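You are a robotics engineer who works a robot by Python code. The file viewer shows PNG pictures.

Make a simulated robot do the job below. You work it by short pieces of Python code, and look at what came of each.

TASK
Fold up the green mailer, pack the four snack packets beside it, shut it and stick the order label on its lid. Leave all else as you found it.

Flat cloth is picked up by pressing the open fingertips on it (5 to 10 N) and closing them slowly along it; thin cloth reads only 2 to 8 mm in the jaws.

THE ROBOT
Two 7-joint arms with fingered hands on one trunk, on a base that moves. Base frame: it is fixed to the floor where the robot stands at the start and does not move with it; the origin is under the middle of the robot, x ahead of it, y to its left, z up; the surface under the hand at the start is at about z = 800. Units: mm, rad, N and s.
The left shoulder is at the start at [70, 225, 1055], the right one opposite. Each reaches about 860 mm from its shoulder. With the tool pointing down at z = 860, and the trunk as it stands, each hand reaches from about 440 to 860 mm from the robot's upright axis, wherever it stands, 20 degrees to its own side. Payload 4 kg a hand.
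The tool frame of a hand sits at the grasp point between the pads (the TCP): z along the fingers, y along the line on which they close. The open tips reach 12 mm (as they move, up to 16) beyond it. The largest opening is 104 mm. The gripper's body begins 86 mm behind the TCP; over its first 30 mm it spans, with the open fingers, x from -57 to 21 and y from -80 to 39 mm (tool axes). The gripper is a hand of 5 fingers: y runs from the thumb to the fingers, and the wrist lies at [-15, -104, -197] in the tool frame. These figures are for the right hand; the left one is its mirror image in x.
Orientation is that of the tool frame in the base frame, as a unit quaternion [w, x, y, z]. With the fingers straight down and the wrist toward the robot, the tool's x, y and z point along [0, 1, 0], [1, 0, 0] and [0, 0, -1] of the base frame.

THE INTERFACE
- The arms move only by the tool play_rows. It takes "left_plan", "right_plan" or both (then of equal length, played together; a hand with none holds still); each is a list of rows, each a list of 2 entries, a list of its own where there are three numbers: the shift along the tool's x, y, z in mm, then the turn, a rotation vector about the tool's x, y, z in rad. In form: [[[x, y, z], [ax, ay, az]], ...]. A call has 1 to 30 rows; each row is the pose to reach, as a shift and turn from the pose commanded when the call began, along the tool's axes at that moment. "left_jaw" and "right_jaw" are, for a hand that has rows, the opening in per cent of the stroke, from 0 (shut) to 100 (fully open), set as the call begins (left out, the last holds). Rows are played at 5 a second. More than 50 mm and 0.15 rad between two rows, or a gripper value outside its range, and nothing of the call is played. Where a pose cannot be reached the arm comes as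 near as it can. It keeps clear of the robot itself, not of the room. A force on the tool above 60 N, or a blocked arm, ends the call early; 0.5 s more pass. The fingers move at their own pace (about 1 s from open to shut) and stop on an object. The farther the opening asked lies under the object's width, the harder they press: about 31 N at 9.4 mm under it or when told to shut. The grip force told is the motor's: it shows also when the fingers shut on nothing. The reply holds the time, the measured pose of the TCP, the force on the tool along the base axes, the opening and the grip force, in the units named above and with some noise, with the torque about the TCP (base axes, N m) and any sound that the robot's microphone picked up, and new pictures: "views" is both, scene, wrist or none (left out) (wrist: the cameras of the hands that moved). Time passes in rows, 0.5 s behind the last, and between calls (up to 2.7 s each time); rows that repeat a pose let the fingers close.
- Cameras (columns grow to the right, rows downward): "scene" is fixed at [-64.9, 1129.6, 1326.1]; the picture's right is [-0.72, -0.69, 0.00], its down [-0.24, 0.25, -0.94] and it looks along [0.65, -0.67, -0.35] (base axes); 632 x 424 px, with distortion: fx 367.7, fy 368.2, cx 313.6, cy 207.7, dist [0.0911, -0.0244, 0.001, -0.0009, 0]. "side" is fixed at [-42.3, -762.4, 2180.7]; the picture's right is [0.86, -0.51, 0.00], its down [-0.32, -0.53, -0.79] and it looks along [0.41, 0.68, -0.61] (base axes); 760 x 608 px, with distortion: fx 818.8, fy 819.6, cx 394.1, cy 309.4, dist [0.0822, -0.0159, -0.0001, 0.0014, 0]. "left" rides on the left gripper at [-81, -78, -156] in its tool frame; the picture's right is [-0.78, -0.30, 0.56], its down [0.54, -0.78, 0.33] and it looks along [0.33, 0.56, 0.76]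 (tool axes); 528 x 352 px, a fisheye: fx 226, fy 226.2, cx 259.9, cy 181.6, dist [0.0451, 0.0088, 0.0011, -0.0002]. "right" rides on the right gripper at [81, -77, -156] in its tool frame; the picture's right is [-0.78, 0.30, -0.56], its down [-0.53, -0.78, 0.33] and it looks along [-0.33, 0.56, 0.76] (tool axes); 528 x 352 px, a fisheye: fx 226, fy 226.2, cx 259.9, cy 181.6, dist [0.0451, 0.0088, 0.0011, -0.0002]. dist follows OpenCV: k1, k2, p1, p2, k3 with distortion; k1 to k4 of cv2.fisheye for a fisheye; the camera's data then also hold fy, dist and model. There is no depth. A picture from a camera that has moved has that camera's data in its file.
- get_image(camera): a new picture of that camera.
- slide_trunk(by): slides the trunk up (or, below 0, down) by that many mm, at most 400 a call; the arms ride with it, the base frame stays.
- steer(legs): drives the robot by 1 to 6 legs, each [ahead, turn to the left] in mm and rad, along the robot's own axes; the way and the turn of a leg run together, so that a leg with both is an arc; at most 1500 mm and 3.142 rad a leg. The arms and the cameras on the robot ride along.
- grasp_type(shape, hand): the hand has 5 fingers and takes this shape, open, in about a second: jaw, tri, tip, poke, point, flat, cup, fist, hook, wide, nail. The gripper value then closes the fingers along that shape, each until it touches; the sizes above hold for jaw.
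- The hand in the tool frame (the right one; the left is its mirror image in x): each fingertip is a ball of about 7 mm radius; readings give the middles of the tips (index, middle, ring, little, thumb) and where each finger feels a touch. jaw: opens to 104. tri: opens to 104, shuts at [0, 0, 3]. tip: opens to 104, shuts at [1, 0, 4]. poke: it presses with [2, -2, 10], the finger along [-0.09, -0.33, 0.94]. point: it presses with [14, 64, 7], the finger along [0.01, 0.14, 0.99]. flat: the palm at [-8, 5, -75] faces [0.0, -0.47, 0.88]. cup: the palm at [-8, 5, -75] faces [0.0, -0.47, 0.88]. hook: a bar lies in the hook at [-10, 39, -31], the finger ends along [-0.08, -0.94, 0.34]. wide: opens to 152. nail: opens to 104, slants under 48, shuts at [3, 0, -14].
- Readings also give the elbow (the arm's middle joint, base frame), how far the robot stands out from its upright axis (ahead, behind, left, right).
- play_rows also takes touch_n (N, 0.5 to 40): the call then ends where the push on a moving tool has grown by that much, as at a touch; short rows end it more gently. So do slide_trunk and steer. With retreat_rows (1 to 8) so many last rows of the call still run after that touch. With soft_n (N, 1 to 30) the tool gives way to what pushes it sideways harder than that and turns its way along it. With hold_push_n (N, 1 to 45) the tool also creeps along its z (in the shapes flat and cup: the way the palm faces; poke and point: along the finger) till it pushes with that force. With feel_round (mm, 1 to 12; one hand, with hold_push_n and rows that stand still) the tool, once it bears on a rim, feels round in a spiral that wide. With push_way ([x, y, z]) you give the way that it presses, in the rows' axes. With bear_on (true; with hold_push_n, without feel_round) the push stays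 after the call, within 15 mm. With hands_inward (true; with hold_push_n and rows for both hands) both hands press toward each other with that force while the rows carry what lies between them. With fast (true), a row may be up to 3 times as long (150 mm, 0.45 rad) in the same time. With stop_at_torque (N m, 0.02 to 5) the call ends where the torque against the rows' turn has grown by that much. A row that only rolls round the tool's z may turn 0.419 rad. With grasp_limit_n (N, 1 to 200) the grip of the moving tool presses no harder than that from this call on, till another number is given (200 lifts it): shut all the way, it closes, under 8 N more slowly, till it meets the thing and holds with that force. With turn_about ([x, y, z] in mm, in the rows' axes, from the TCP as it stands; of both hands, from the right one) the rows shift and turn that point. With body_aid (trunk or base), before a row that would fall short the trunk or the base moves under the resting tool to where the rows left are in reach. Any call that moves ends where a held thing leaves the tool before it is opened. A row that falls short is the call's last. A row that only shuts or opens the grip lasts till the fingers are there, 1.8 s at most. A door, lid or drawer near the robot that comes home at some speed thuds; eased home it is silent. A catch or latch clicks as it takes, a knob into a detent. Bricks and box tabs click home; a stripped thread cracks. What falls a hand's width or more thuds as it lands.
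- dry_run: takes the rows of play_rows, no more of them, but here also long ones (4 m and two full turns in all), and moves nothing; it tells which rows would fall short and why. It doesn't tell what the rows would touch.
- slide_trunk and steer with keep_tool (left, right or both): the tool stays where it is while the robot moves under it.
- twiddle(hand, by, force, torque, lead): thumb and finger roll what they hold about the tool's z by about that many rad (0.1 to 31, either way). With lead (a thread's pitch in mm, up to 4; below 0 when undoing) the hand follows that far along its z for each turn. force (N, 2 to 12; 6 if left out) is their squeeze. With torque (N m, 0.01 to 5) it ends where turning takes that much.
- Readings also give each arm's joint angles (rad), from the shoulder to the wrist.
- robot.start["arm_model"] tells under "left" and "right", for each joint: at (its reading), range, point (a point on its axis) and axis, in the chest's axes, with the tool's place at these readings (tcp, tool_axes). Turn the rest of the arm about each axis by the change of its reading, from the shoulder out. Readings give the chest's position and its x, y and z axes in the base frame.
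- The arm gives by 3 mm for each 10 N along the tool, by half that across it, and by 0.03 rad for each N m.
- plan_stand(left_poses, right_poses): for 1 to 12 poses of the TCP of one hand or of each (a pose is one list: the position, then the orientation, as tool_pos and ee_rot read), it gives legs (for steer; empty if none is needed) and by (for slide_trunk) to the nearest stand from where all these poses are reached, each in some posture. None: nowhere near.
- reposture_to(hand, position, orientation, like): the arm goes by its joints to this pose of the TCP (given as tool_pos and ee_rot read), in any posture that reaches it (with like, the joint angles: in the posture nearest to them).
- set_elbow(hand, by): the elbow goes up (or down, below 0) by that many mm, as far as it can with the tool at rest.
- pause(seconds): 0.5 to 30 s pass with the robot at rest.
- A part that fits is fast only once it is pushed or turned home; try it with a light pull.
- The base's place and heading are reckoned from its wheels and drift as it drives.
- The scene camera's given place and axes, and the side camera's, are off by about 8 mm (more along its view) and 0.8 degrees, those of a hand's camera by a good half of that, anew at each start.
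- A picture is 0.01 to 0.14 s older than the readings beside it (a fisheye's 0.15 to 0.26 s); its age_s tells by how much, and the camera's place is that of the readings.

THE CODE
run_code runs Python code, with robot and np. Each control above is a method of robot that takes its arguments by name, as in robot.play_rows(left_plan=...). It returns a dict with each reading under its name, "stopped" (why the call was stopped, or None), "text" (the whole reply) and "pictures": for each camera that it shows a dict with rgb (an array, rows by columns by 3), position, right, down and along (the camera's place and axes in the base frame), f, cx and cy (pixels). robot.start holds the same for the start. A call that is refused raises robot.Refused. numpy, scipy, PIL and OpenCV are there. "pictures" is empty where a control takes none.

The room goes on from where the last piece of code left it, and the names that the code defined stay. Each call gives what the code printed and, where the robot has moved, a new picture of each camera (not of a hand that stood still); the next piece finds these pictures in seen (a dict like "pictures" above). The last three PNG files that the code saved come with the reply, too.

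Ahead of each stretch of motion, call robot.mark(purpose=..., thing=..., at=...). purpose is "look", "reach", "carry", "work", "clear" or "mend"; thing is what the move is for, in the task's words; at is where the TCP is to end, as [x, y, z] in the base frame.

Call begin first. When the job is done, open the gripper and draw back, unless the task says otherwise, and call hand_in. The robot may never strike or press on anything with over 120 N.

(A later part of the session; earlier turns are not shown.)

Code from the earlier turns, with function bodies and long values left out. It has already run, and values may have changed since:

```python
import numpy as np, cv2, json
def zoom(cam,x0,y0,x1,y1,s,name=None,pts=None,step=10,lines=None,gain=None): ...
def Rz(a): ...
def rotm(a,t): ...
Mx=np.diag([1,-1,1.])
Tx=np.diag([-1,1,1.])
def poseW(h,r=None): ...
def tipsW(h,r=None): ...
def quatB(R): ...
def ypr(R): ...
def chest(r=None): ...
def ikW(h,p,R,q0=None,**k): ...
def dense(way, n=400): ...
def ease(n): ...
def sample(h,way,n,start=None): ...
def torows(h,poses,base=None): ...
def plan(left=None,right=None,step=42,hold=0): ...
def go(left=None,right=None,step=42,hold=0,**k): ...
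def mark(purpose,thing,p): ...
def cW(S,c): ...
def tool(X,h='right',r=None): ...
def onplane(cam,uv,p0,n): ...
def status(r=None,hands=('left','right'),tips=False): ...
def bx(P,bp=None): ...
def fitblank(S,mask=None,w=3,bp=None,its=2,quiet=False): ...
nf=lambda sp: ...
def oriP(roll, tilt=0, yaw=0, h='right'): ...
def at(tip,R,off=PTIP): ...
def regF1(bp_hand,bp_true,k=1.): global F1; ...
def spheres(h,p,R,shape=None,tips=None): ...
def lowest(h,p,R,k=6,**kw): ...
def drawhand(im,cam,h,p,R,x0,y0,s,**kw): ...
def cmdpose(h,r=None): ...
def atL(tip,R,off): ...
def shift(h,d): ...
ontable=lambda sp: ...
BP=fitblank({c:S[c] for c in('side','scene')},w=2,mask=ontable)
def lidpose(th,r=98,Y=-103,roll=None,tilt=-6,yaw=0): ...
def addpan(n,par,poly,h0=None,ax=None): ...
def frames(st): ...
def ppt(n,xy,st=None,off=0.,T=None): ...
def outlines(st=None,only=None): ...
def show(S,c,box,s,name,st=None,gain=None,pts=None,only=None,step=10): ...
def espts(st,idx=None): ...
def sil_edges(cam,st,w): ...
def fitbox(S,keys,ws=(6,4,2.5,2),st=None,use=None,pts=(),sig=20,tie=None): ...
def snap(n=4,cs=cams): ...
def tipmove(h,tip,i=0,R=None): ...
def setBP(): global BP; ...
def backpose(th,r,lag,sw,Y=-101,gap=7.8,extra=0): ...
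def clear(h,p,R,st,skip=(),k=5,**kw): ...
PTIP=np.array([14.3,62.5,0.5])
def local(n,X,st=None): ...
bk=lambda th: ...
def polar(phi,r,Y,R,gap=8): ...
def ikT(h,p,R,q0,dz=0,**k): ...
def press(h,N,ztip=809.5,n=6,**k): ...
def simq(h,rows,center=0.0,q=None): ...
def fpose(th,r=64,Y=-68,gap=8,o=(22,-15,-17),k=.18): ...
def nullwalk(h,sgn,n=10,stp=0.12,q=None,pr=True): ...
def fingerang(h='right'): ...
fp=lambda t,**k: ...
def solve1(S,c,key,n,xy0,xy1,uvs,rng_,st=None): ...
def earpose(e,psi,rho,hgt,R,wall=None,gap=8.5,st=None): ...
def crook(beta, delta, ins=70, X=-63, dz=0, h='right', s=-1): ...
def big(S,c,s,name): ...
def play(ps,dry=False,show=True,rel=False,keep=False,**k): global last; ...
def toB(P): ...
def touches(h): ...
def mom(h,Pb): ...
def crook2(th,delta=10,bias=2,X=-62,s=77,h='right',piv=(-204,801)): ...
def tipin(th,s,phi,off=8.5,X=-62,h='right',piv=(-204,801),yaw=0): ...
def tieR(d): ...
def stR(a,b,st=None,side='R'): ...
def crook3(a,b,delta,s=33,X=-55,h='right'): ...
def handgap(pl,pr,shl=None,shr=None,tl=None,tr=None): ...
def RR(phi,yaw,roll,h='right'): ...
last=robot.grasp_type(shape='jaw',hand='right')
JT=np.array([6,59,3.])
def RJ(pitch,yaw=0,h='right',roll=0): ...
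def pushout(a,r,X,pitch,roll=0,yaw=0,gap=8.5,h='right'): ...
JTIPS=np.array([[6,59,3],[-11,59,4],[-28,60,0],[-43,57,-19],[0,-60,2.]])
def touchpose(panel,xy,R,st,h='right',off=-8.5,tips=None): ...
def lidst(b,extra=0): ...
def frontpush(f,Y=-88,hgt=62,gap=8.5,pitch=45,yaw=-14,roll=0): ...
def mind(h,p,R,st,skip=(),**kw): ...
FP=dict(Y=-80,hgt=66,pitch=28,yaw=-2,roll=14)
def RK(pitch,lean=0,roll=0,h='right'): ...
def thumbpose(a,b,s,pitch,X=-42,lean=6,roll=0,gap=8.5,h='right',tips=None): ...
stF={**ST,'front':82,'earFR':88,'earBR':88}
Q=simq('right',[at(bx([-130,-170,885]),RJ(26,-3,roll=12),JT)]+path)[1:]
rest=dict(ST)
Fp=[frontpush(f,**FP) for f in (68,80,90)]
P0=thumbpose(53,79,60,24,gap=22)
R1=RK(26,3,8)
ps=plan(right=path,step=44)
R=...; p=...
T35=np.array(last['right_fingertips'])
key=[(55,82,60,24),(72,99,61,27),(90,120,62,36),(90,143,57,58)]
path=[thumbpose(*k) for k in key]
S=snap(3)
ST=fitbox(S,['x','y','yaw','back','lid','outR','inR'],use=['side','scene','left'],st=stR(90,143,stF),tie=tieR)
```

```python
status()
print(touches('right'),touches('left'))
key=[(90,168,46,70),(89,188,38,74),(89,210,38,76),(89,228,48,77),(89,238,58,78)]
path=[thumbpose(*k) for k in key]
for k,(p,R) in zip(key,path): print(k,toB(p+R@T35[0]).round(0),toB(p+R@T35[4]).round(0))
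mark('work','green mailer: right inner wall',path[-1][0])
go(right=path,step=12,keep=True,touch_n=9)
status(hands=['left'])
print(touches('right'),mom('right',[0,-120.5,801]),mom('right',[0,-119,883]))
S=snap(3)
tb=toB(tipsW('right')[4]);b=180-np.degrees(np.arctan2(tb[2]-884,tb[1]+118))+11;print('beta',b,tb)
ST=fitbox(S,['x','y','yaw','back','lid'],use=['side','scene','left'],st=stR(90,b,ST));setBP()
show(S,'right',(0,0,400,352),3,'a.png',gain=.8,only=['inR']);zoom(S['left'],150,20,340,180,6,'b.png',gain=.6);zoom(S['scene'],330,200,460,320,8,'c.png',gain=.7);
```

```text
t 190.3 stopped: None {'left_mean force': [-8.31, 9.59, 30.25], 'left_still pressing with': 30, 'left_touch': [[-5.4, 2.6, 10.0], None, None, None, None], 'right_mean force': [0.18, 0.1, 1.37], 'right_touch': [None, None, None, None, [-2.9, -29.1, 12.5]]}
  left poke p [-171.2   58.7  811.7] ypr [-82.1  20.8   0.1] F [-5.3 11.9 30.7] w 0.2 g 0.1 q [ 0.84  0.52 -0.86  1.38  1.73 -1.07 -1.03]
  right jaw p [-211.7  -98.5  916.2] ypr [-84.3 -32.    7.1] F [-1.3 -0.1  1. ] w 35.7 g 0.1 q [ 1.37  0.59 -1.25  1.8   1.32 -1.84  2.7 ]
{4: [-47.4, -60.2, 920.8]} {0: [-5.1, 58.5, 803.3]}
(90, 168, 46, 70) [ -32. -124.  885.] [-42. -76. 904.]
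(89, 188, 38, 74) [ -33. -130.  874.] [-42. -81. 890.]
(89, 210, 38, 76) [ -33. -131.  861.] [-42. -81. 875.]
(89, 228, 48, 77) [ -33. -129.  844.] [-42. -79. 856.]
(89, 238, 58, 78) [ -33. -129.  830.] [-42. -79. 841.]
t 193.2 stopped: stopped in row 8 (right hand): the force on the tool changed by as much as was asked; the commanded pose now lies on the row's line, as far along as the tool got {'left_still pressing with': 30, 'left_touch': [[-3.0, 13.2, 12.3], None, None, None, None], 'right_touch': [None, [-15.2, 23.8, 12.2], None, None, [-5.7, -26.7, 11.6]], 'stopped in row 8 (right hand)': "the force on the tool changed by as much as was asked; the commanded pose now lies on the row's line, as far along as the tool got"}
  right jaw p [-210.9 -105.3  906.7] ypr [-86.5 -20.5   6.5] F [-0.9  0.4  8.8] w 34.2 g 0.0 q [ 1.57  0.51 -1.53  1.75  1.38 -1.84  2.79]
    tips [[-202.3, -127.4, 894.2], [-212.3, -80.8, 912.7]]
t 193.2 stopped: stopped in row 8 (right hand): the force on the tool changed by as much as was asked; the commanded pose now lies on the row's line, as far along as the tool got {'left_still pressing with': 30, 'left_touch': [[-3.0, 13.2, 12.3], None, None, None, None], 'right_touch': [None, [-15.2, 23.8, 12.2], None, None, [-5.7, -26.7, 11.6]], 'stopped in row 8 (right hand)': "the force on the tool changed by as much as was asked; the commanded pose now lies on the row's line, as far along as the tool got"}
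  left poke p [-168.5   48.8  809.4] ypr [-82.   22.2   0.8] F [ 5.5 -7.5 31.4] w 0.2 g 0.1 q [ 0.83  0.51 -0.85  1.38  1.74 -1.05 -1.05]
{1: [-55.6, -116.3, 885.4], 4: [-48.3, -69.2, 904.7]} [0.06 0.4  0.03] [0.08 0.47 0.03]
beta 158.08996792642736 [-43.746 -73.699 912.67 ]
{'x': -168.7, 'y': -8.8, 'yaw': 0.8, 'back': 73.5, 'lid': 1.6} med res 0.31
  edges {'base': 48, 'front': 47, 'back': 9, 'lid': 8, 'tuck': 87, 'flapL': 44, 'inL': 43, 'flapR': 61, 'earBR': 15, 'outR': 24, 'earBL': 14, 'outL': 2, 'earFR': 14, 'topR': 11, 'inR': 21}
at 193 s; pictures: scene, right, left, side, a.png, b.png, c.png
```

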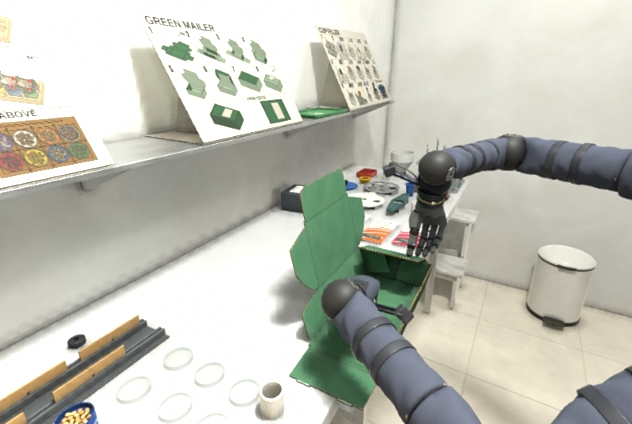

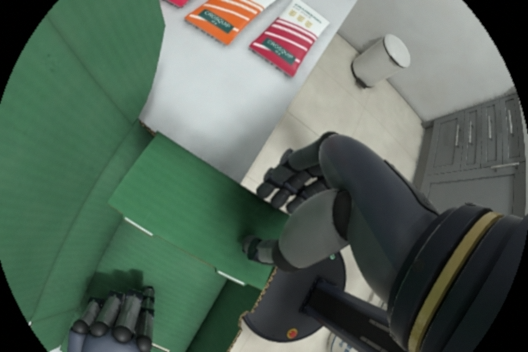

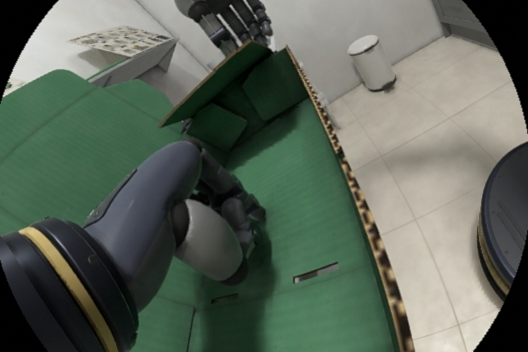

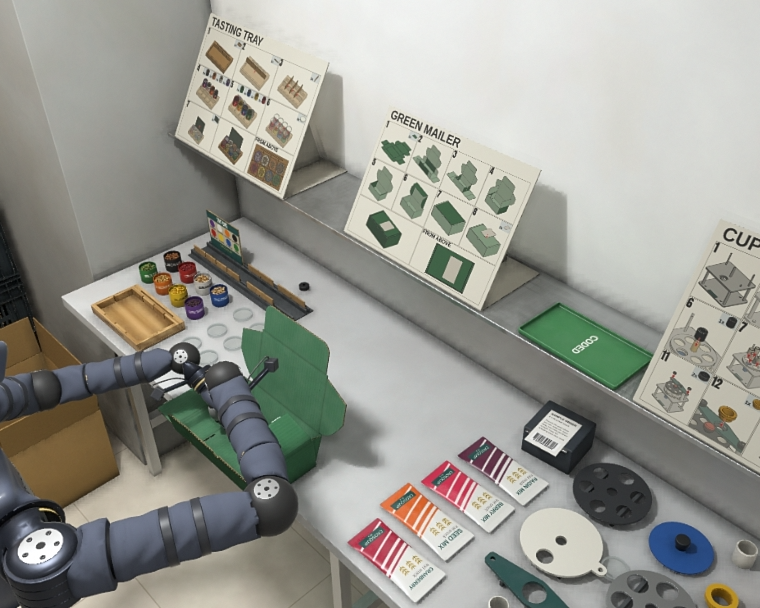

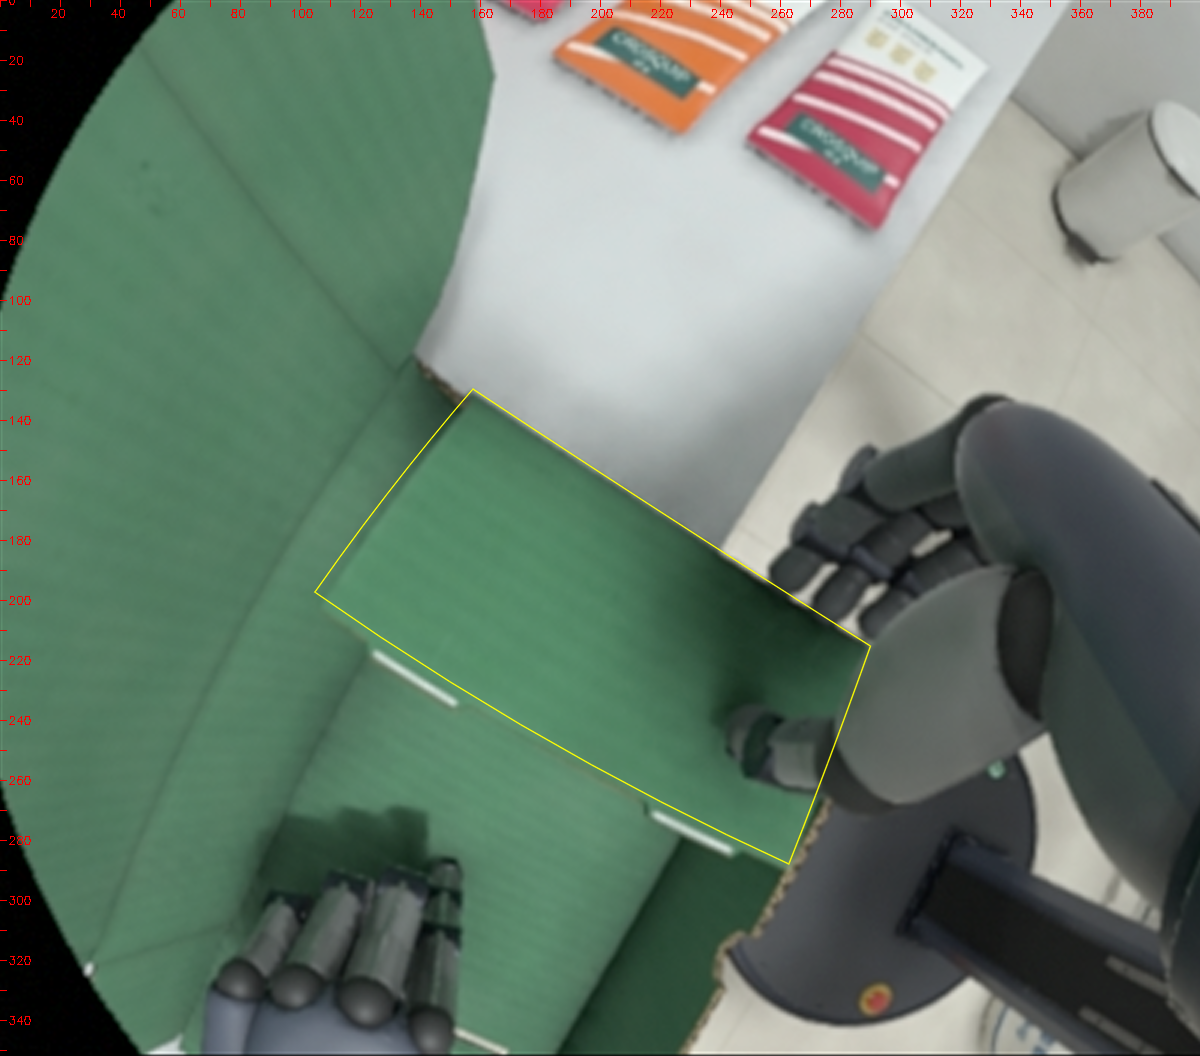

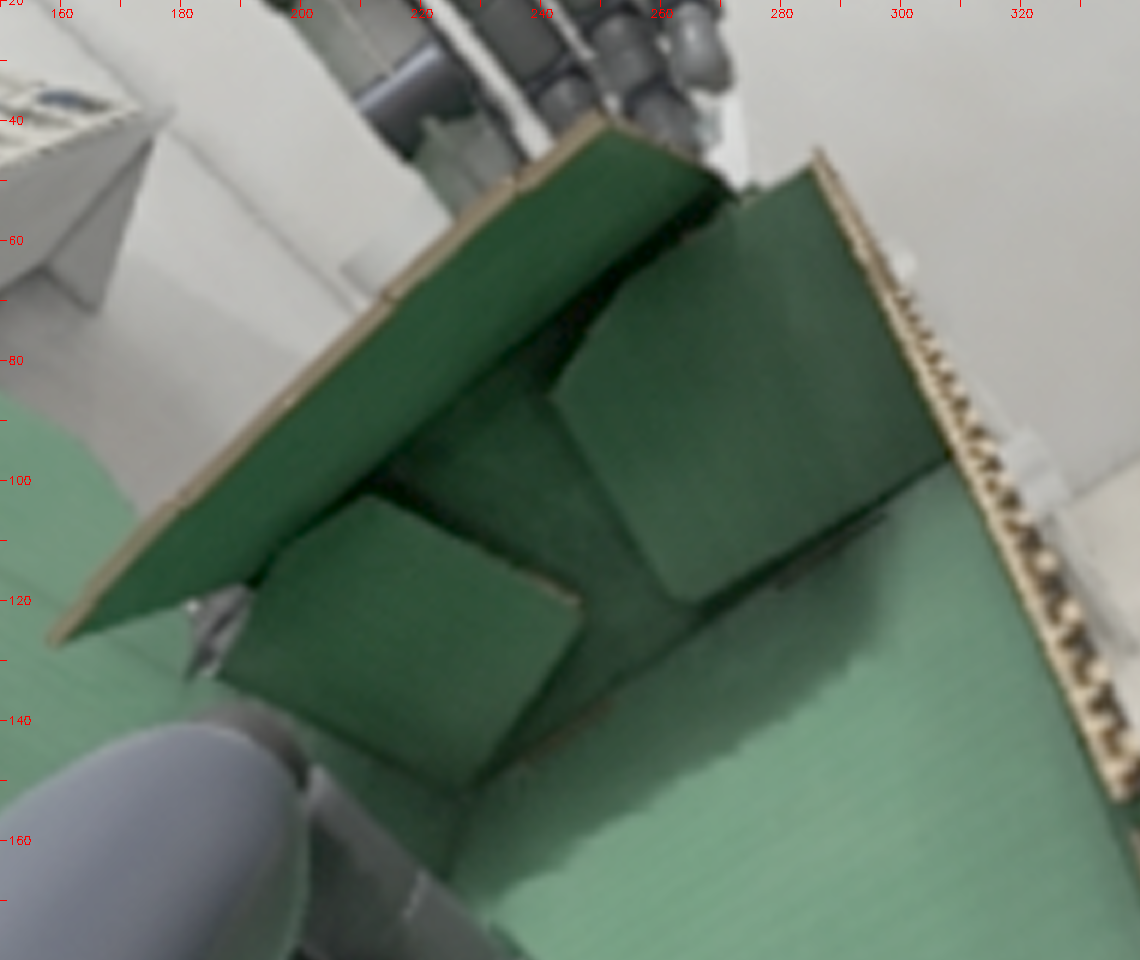

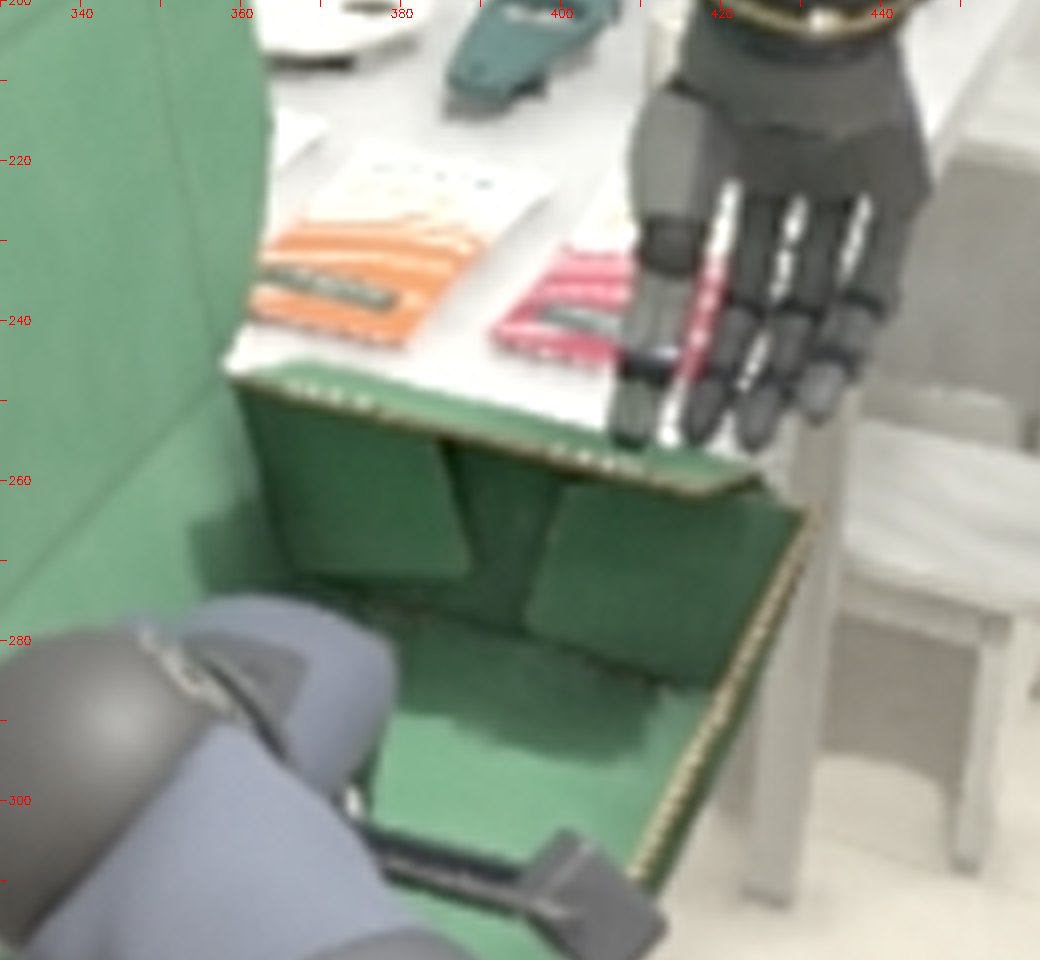

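```python
Rk=RK(70,6)
def fy(Y,zth,X=-42,R=None,tips=None):
    R=Rk if R is None else R;tips=T35 if tips is None else tips
    d=toB(bx([0,0,0])+R@(tips[4]-tips[0]));return at(bx([X,Y+d[1],zth]),R,tips[4])
print(toB(tipsW('right')).round(1).tolist())
path=[fy(-125,912),fy(-130.5,906),fy(-130.5,895),fy(-130,875),fy(-130,856),fy(-130,843)]
mark('work','green mailer: right inner wall',path[-1][0])
go(right=path,step=10,touch_n=9)
status(hands=['left'])
print(touches('right'),mom('right',[0,-120.5,801]),mom('right',[0,-119,883]))
def look_in(b=None):
    global S,ST
    S=snap(3)
    ST=fitbox(S,['x','y','yaw','back','lid'],use=['side','scene','left'],st=ST if b is None else stR(90,b,ST));setBP()
    zoom(S['right'],60,60,360,352,3.6,'a.png',gain=.7);zoom(S['left'],150,20,340,180,6,'b.png',gain=.6);zoom(S['scene'],330,200,460,320,8,'c.png',gain=.7)
tb=toB(tipsW('right')[4]);b=180-np.degrees(np.arctan2(tb[2]-884,tb[1]+118))+11;print('beta',b,tb)
look_in(b)
```

```text
[[-35.3, -118.1, 894.2], [-53.1, -118.3, 893.2], [-69.8, -120.3, 894.4], [-85.9, -126.9, 905.3], [-44.7, -71.3, 912.7]]
t 195.2 stopped: stopped in row 5 (right hand): the force on the tool changed by as much as was asked; the commanded pose now lies on the row's line, as far along as the tool got {'left_still pressing with': 30, 'left_touch': [[-5.0, 0.4, 8.4], None, None, None, None], 'right_touch': [None, None, None, None, [-5.9, -27.9, 10.8]], 'stopped in row 5 (right hand)': "the force on the tool changed by as much as was asked; the commanded pose now lies on the row's line, as far along as the tool got"}
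  right jaw p [-208.3 -115.9  895.9] ypr [-87.3 -20.    6.5] F [-0.5  1.6  4.4] w 35.7 g 0.1 q [ 1.61  0.53 -1.62  1.75  1.4  -1.78  2.8 ]
    tips [[-199.9, -138.2, 883.6], [-209.5, -90.0, 902.2]]
t 195.2 stopped: stopped in row 5 (right hand): the force on the tool changed by as much as was asked; the commanded pose now lies on the row's line, as far along as the tool got {'left_still pressing with': 30, 'left_touch': [[-5.0, 0.4, 8.4], None, None, None, None], 'right_touch': [None, None, None, None, [-5.9, -27.9, 10.8]], 'stopped in row 5 (right hand)': "the force on the tool changed by as much as was asked; the commanded pose now lies on the row's line, as far along as the tool got"}
  left poke p [-169.1   47.8  812.3] ypr [-82.   21.4   0.4] F [ 1.3 -8.2 30.4] w 0.2 g 0.2 q [ 0.85  0.51 -0.86  1.39  1.73 -1.06 -1.02]
{4: [-46.8, -76.6, 894.8]} [ 0.05  0.17 -0.06] [ 0.18  0.21 -0.06]
beta 165.11324682782484 [-41.995 -80.596 902.152]
{'x': -171.4, 'y': -1.4, 'yaw': 1.3, 'back': 73.8, 'lid': 2.0} med res 0.35
  edges {'base': 31, 'front': 39, 'back': 9, 'lid': 8, 'tuck': 77, 'flapL': 45, 'inL': 42, 'flapR': 64, 'earBR': 17, 'outR': 27, 'earBL': 14, 'outL': 1, 'earFR': 11, 'topR': 15, 'inR': 22}
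at 195 s; pictures: scene, right, side, a.png, b.png, c.png
```

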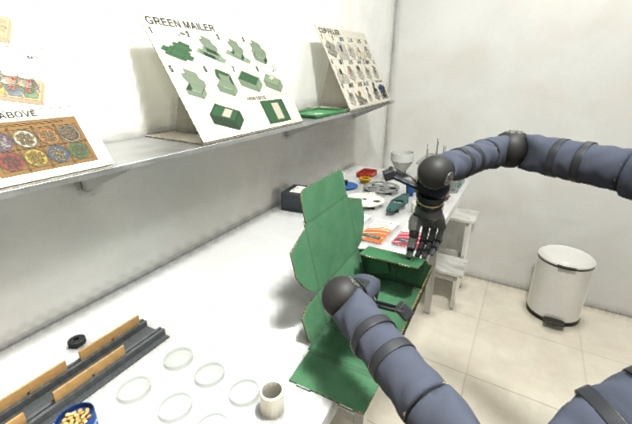

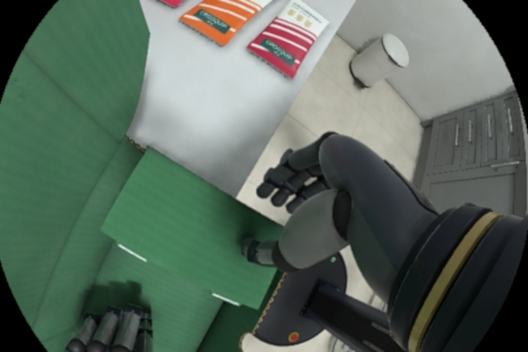

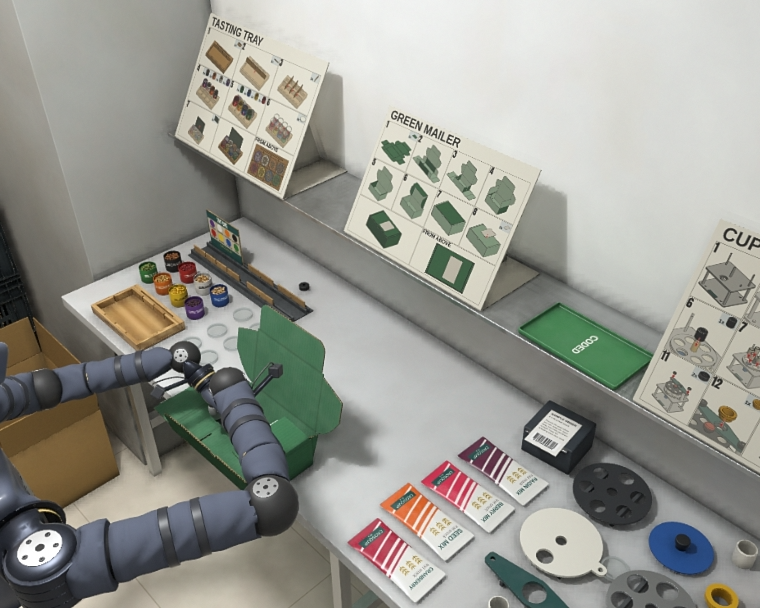

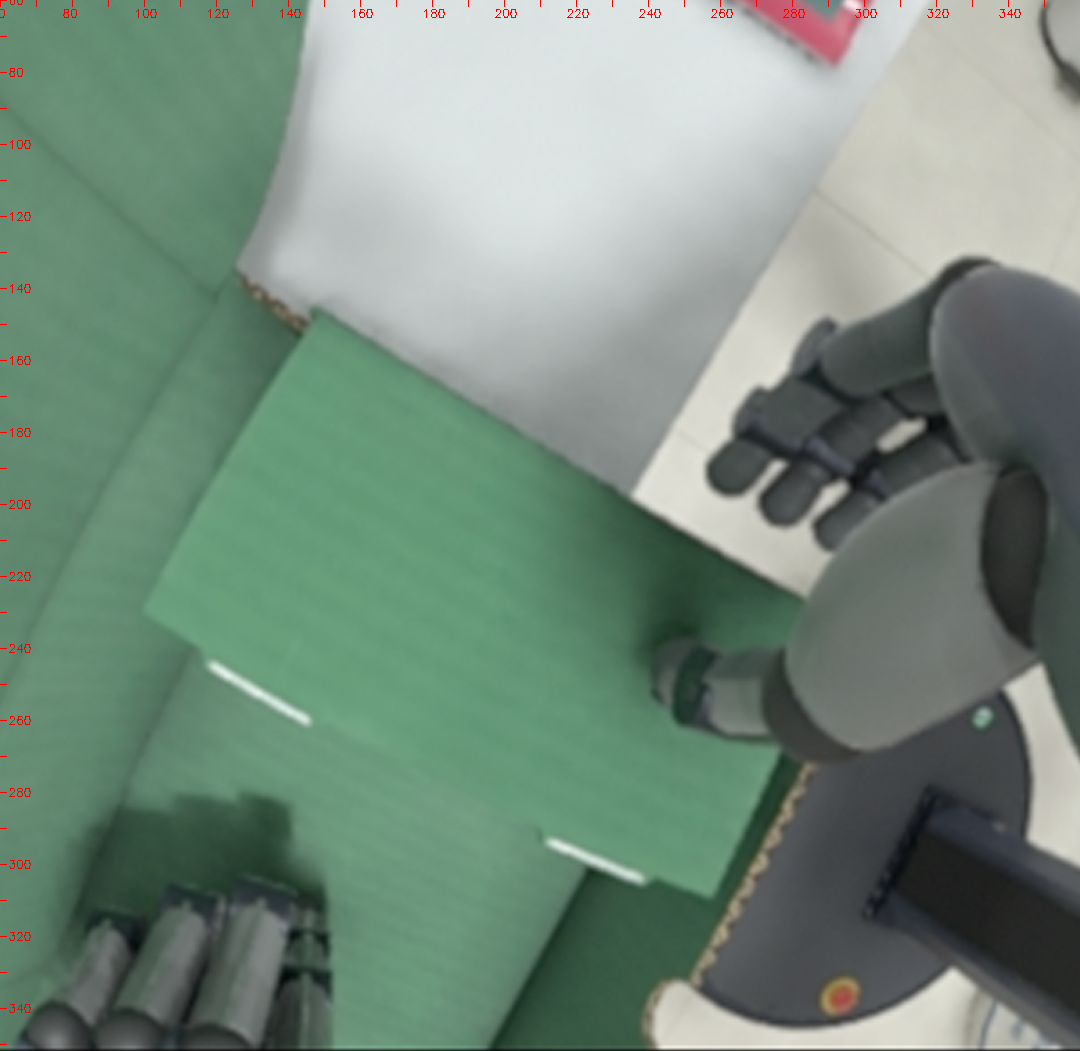

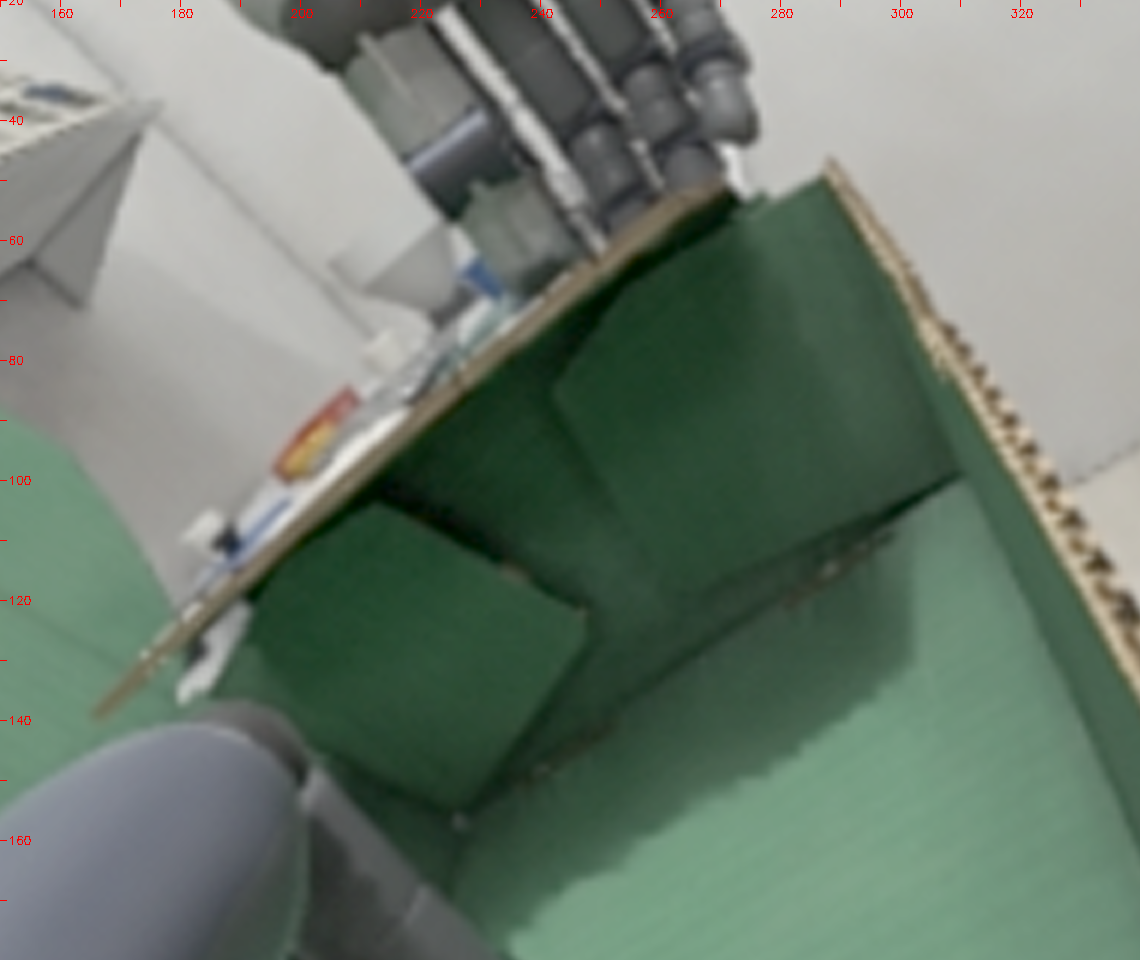

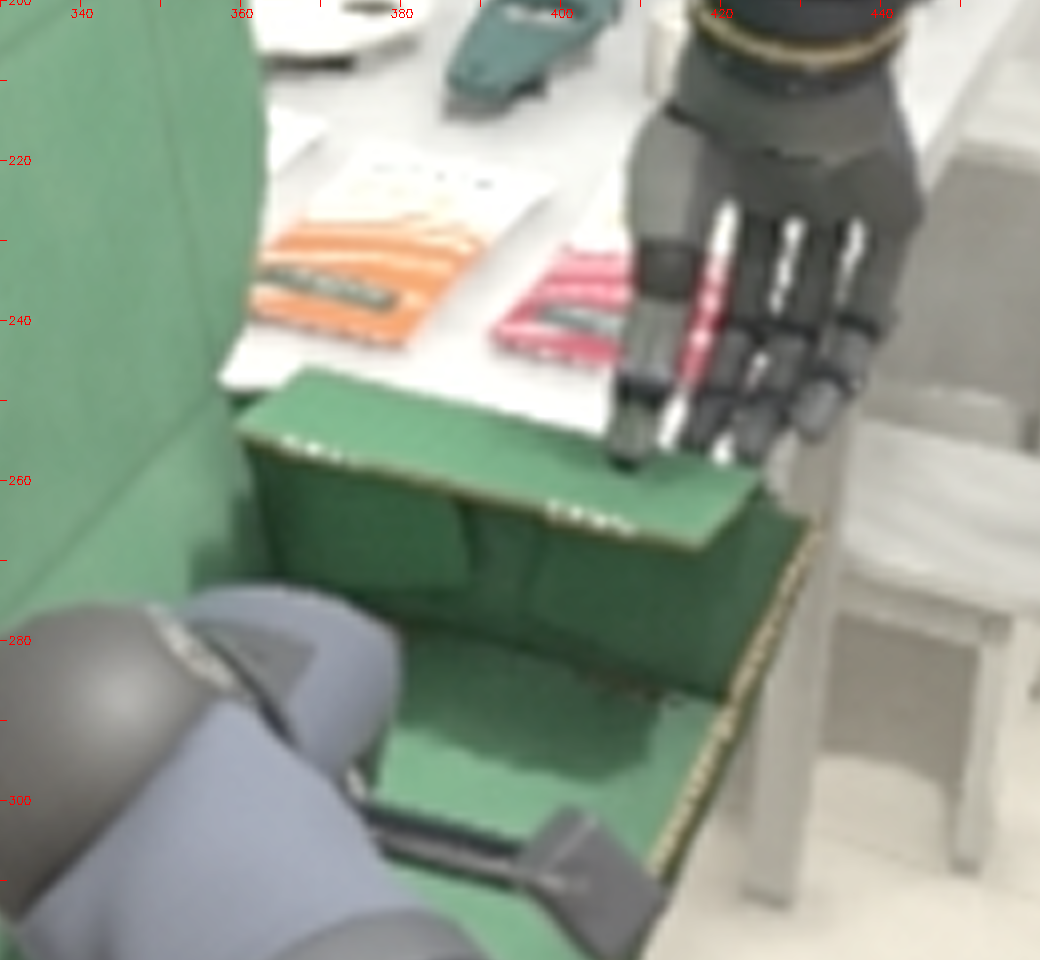

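```python
Rk=RK(70,6)
print(toB(tipsW('right')).round(1).tolist())
path=[fy(-132,893),fy(-130.5,880),fy(-130,868),fy(-130,856),fy(-130,843)]
mark('work','green mailer: right inner wall',path[-1][0])
go(right=path,step=9,touch_n=11)
status(hands=['left'])
print(touches('right'),mom('right',[0,-120.5,801]),mom('right',[0,-119,883]))
tb=toB(tipsW('right')[4]);b=180-np.degrees(np.arctan2(tb[2]-884,tb[1]+118))+11;print('beta',b,tb)
look_in(b)
```

```text
[[-31.6, -136.1, 883.6], [-49.1, -136.1, 881.8], [-66.1, -137.6, 883.7], [-82.4, -143.7, 894.8], [-40.0, -87.7, 902.2]]
t 196.6 stopped: stopped in row 3 (right hand): the force on the tool changed by as much as was asked; the commanded pose now lies on the row's line, as far along as the tool got {'left_still pressing with': 30, 'left_touch': [[-4.9, 1.1, 10.2], None, None, None, None], 'right_touch': [None, None, None, None, [-4.9, -25.8, 10.7]], 'stopped in row 3 (right hand)': "the force on the tool changed by as much as was asked; the commanded pose now lies on the row's line, as far along as the tool got"}
  right jaw p [-207.7 -111.1  893.3] ypr [-86.4 -19.8   6.3] F [ 1.7 -0.1  4.3] w 35.4 g 0.0 q [ 1.6   0.52 -1.61  1.75  1.4  -1.78  2.79]
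    tips [[-199.0, -133.3, 881.1], [-207.7, -87.9, 899.1]]
t 196.6 stopped: stopped in row 3 (right hand): the force on the tool changed by as much as was asked; the commanded pose now lies on the row's line, as far along as the tool got {'left_still pressing with': 30, 'left_touch': [[-4.9, 1.1, 10.2], None, None, None, None], 'right_touch': [None, None, None, None, [-4.9, -25.8, 10.7]], 'stopped in row 3 (right hand)': "the force on the tool changed by as much as was asked; the commanded pose now lies on the row's line, as far along as the tool got"}
  left poke p [-168.9   49.4  811.8] ypr [-82.   21.4   0.4] F [ 1.7 -6.4 32.4] w 0.2 g 0.2 q [ 0.85  0.52 -0.86  1.39  1.73 -1.06 -1.02]
{4: [-43.5, -80.9, 891.5]} [ 0.16  0.37 -0.07] [ 0.14  0.23 -0.07]
beta 166.10043287131873 [-38.248 -85.57  899.053]
{'x': -171.5, 'y': -1.4, 'yaw': 1.3, 'back': 74.6, 'lid': 1.6} med res 0.34
  edges {'base': 31, 'front': 39, 'back': 9, 'lid': 8, 'tuck': 79, 'flapL': 46, 'inL': 42, 'flapR': 66, 'earBR': 15, 'outR': 28, 'earBL': 14, 'outL': 1, 'earFR': 12, 'topR': 13, 'inR': 18}
at 197 s; pictures: scene, side, a.png, b.png, c.png
```

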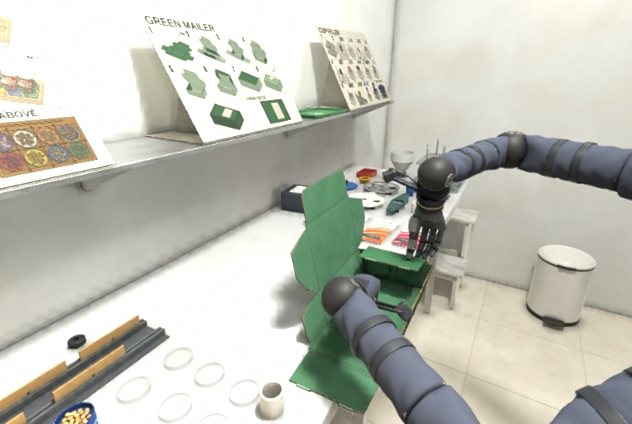

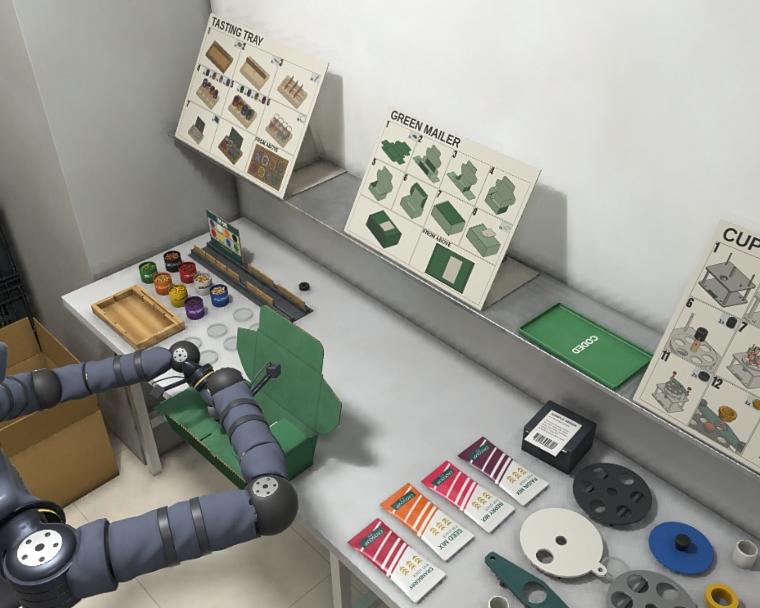

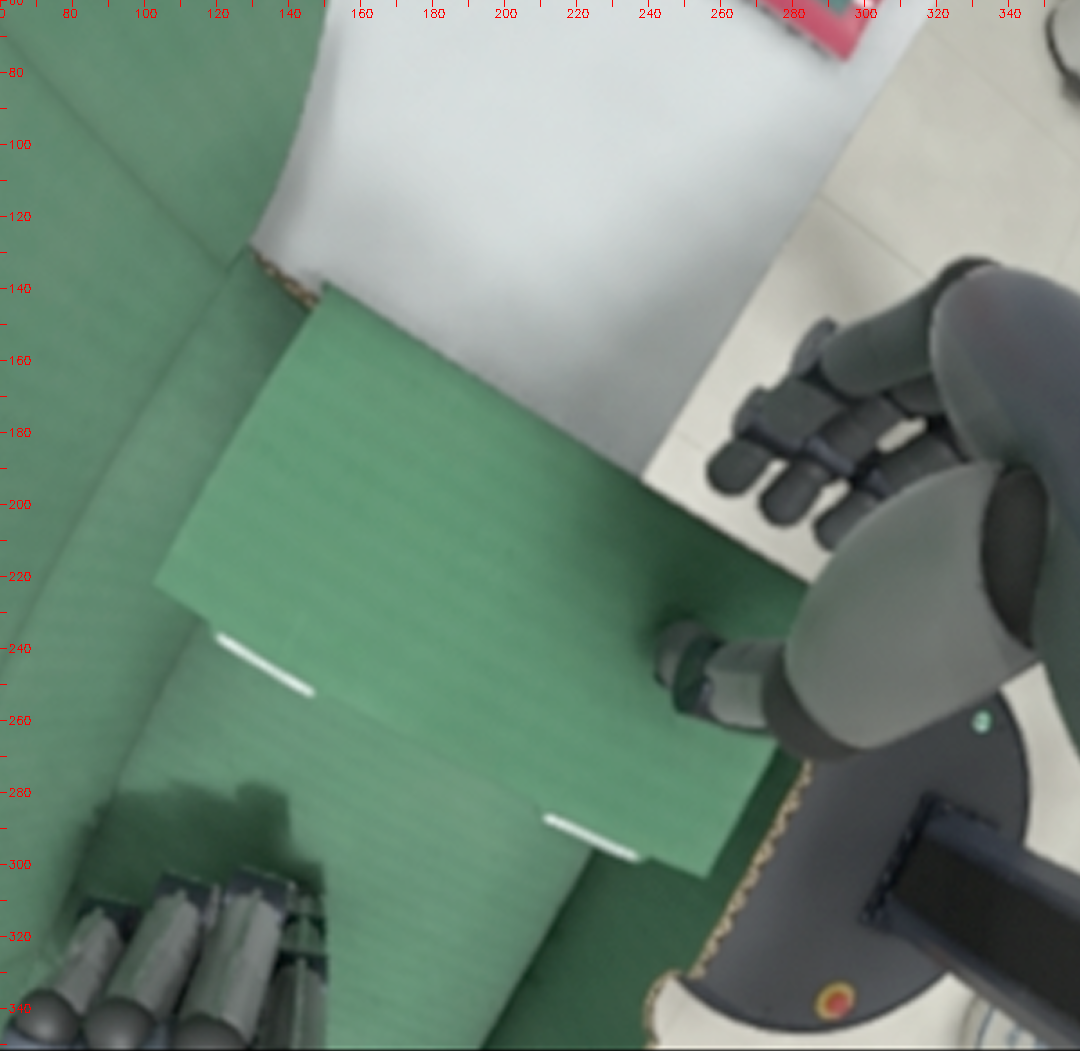

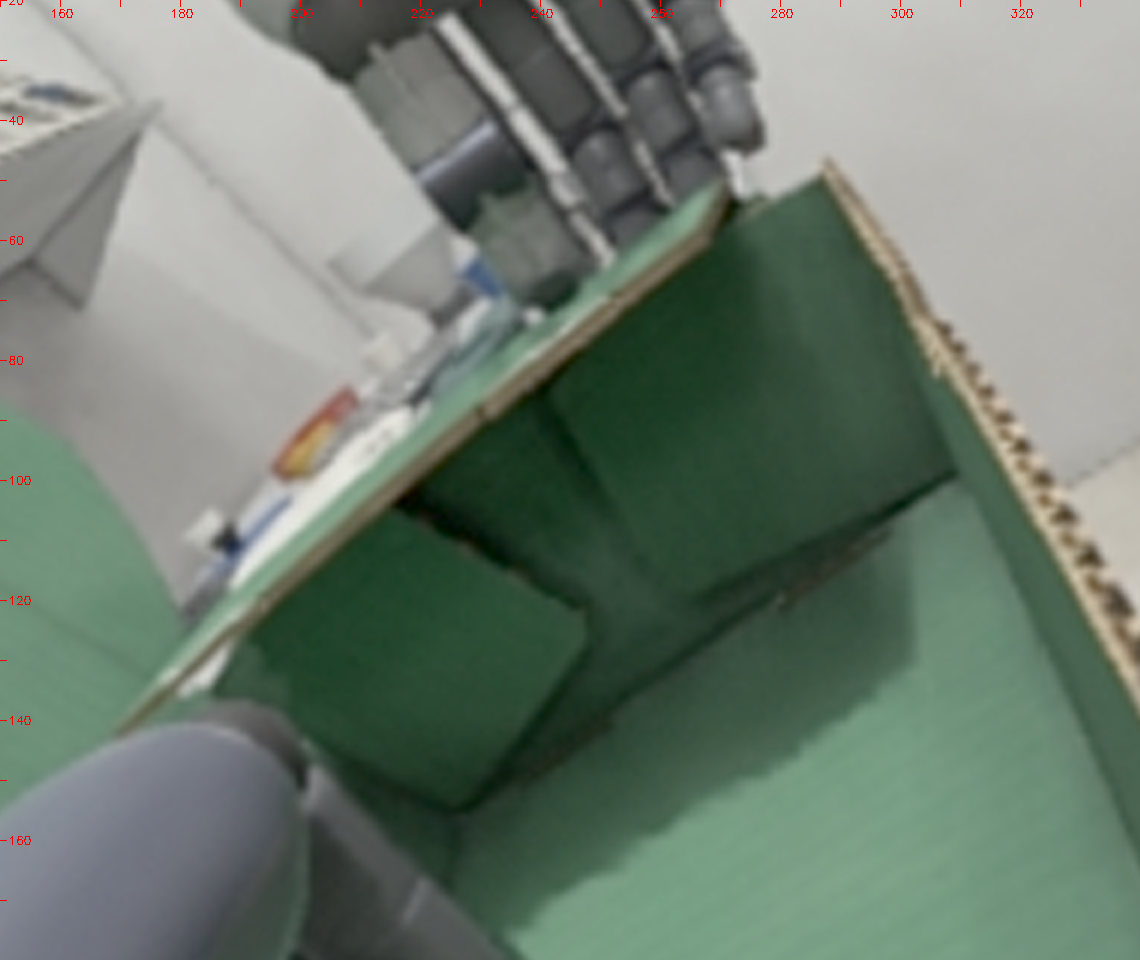

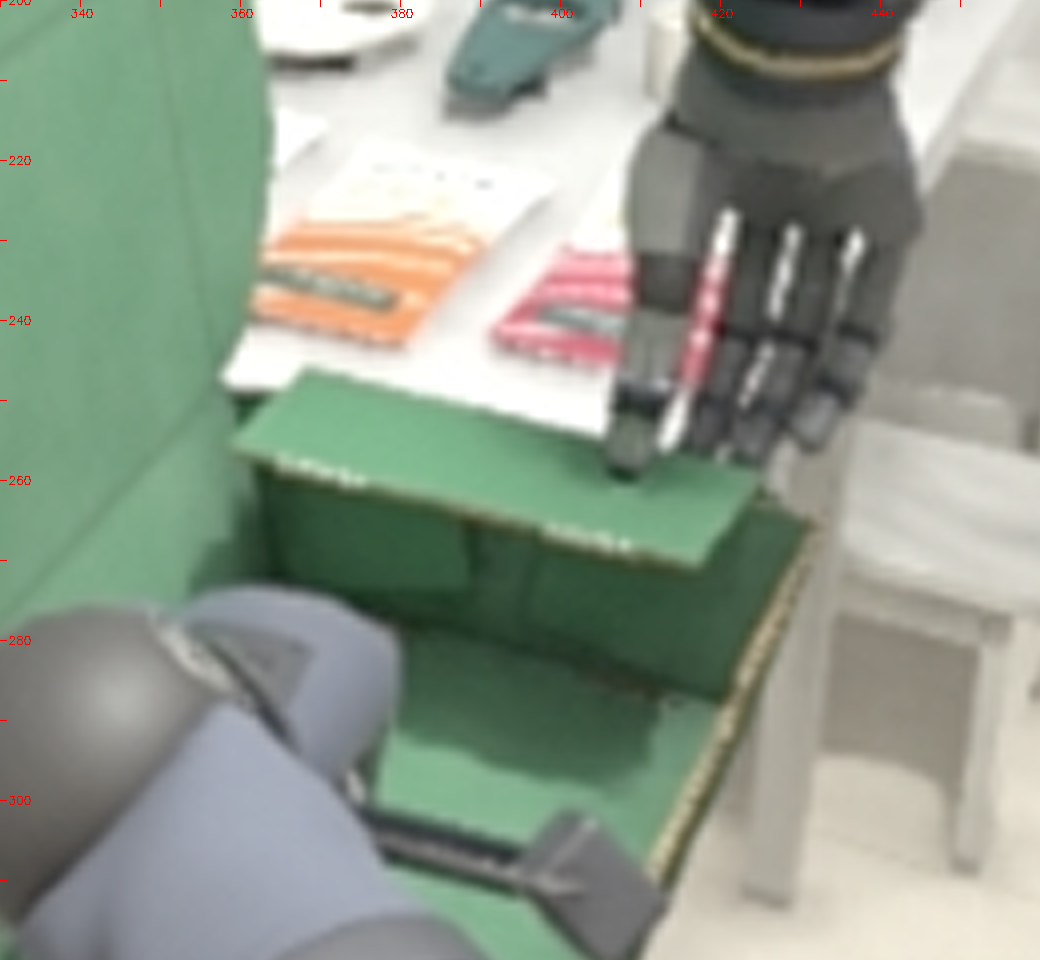

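```python
ST=stR(90,168,ST);ST['front']=83;ST['earFR']=90;ST['earBR']=93
stU={**ST,'back':91,'lid':4}
T35=np.array([[6.8,25.5,4.6],[-11,25.3,3.7],[-27.5,26.1,.3],[-42.4,27.7,-13.8],[-.9,-26.4,2.7]])
for X,lean,roll,pt in [(15,20,0,70),(15,20,0,66),(15,15,8,68),(10,14,5,68),(20,22,5,68)]:
    R=RK(pt,lean,roll);out=[]
    for z in(899,843):
        p,R=fy(-130.5,z,X,R);q,e,_,pts=ikW('right',p,R)
        out.append('%s %.1f %s'%(q.round(2),e,clear('right',p,R,stR(90,168 if z>890 else 238,stU),k=3,tips=T35,skip=('thtip','tip0','tip1','tip2','f0','f1','f2'))))
    print(X,lean,roll,pt,*out,sep='\n   ')
PT_=np.array([[13.9,63.5,-.4],[-9.9,-7.4,-57.8],[-24.3,-8.7,-63.7],[-37,-9.3,-67.4],[17.1,31.4,-26.8]])
def tuckpush(b,lid=2,Y=84,gap=8.5,phi=18,yaw=-6,roll=62):
    st={**ST,'back':b,'lid':lid}
    return atL(ppt('tuck',(358,Y),st,off=-gap),RR(phi,yaw,roll,'left'),PTIP),st
for b,l,Y,g in[(74.5,2,130,24),(74.5,2,84,22),(82,3,84,8.5),(91,4,84,8.5)]:
    (p,R),st=tuckpush(b,l,Y,g);q,e,_,_=ikW('left',p,R,np.array([.9,.6,-.7,1.2,1.8,-.9,-1.1]))
    print(p.round(0),q.round(2),round(e,1),clear('left',p,R,st,k=4,tips=PT_),handgap((p,R),fy(-130.5,899,15,RK(68,20)),tl=PT_,tr=T35))
```

```text
15
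   20
   0
   70
   [ 1.62  0.5  -1.69  1.72  1.18 -1.64  2.84] 0.0 cam/tuck -8 tip3/outR 11 tip3/topR 11
   [ 1.4   0.5  -1.57  1.69  0.99 -1.67  2.81] 0.0 cam/tuck 1 cam/lid 4 th/inR 8
15
   20
   0
   66
   [ 1.57  0.55 -1.62  1.74  1.16 -1.61  2.8 ] 0.0 cam/tuck -7 tip3/outR 12 tip3/topR 12
   [ 1.35  0.55 -1.5   1.72  0.97 -1.63  2.77] 0.0 cam/tuck 1 cam/lid 3 th/inR 5
15
   15
   8
   68
   [ 1.63  0.53 -1.69  1.7   1.2  -1.59  2.67] 0.0 cam/tuck -15 th/inR 16 tip3/outR 18
   [ 1.43  0.53 -1.59  1.68  1.03 -1.6   2.65] 0.0 cam/tuck -6 cam/lid -4 th/inR 5
10
   14
   5
   68
   [ 1.66  0.52 -1.72  1.69  1.27 -1.59  2.71] 0.0 cam/tuck -17 tip3/topR 16 tip3/outR 16
   [ 1.46  0.52 -1.63  1.67  1.1  -1.6   2.7 ] 0.0 cam/tuck -8 cam/lid -6 cam/flapR 5
20
   22
   5
   68
   [ 1.54  0.55 -1.59  1.76  1.04 -1.64  2.75] 0.0 cam/tuck -0 th/inR 15 tip3/outR 15
   [ 1.31  0.54 -1.48  1.74  0.85 -1.66  2.71] 0.0 th/inR 5 cam/tuck 8 th/topR 8
[ -70.  134. 1088.] [ 1.29  0.67 -0.84  1.29  1.73 -1.13  1.24] 0.0 tip0/tuck 28 f0/tuck 40 thtip/tuck 44 tip0/lid 52 tip0/cam 233
[ -71.   88. 1088.] [ 1.31  0.61 -0.88  1.33  1.66 -1.08  1.34] 0.0 thtip/tuck 3 f0/tuck 11 tip0/tuck 11 f1/tuck 18 tip0/cam 193
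[-124.   87. 1098.] [ 1.28  0.73 -0.88  1.59  1.64 -1.06  1.51] 0.0 f0/tuck -2 tip0/tuck -2 thtip/tuck 12 f1/tuck 28 tip0/cam 167
[-171.   86. 1100.] [ 1.24  0.84 -0.86  1.79  1.63 -1.04  1.63] 0.0 f0/tuck -1 tip0/tuck -1 thtip/tuck 11 f1/tuck 28 tip0/cam 154
at 197 s; pictures: none, as the robot has not moved
```

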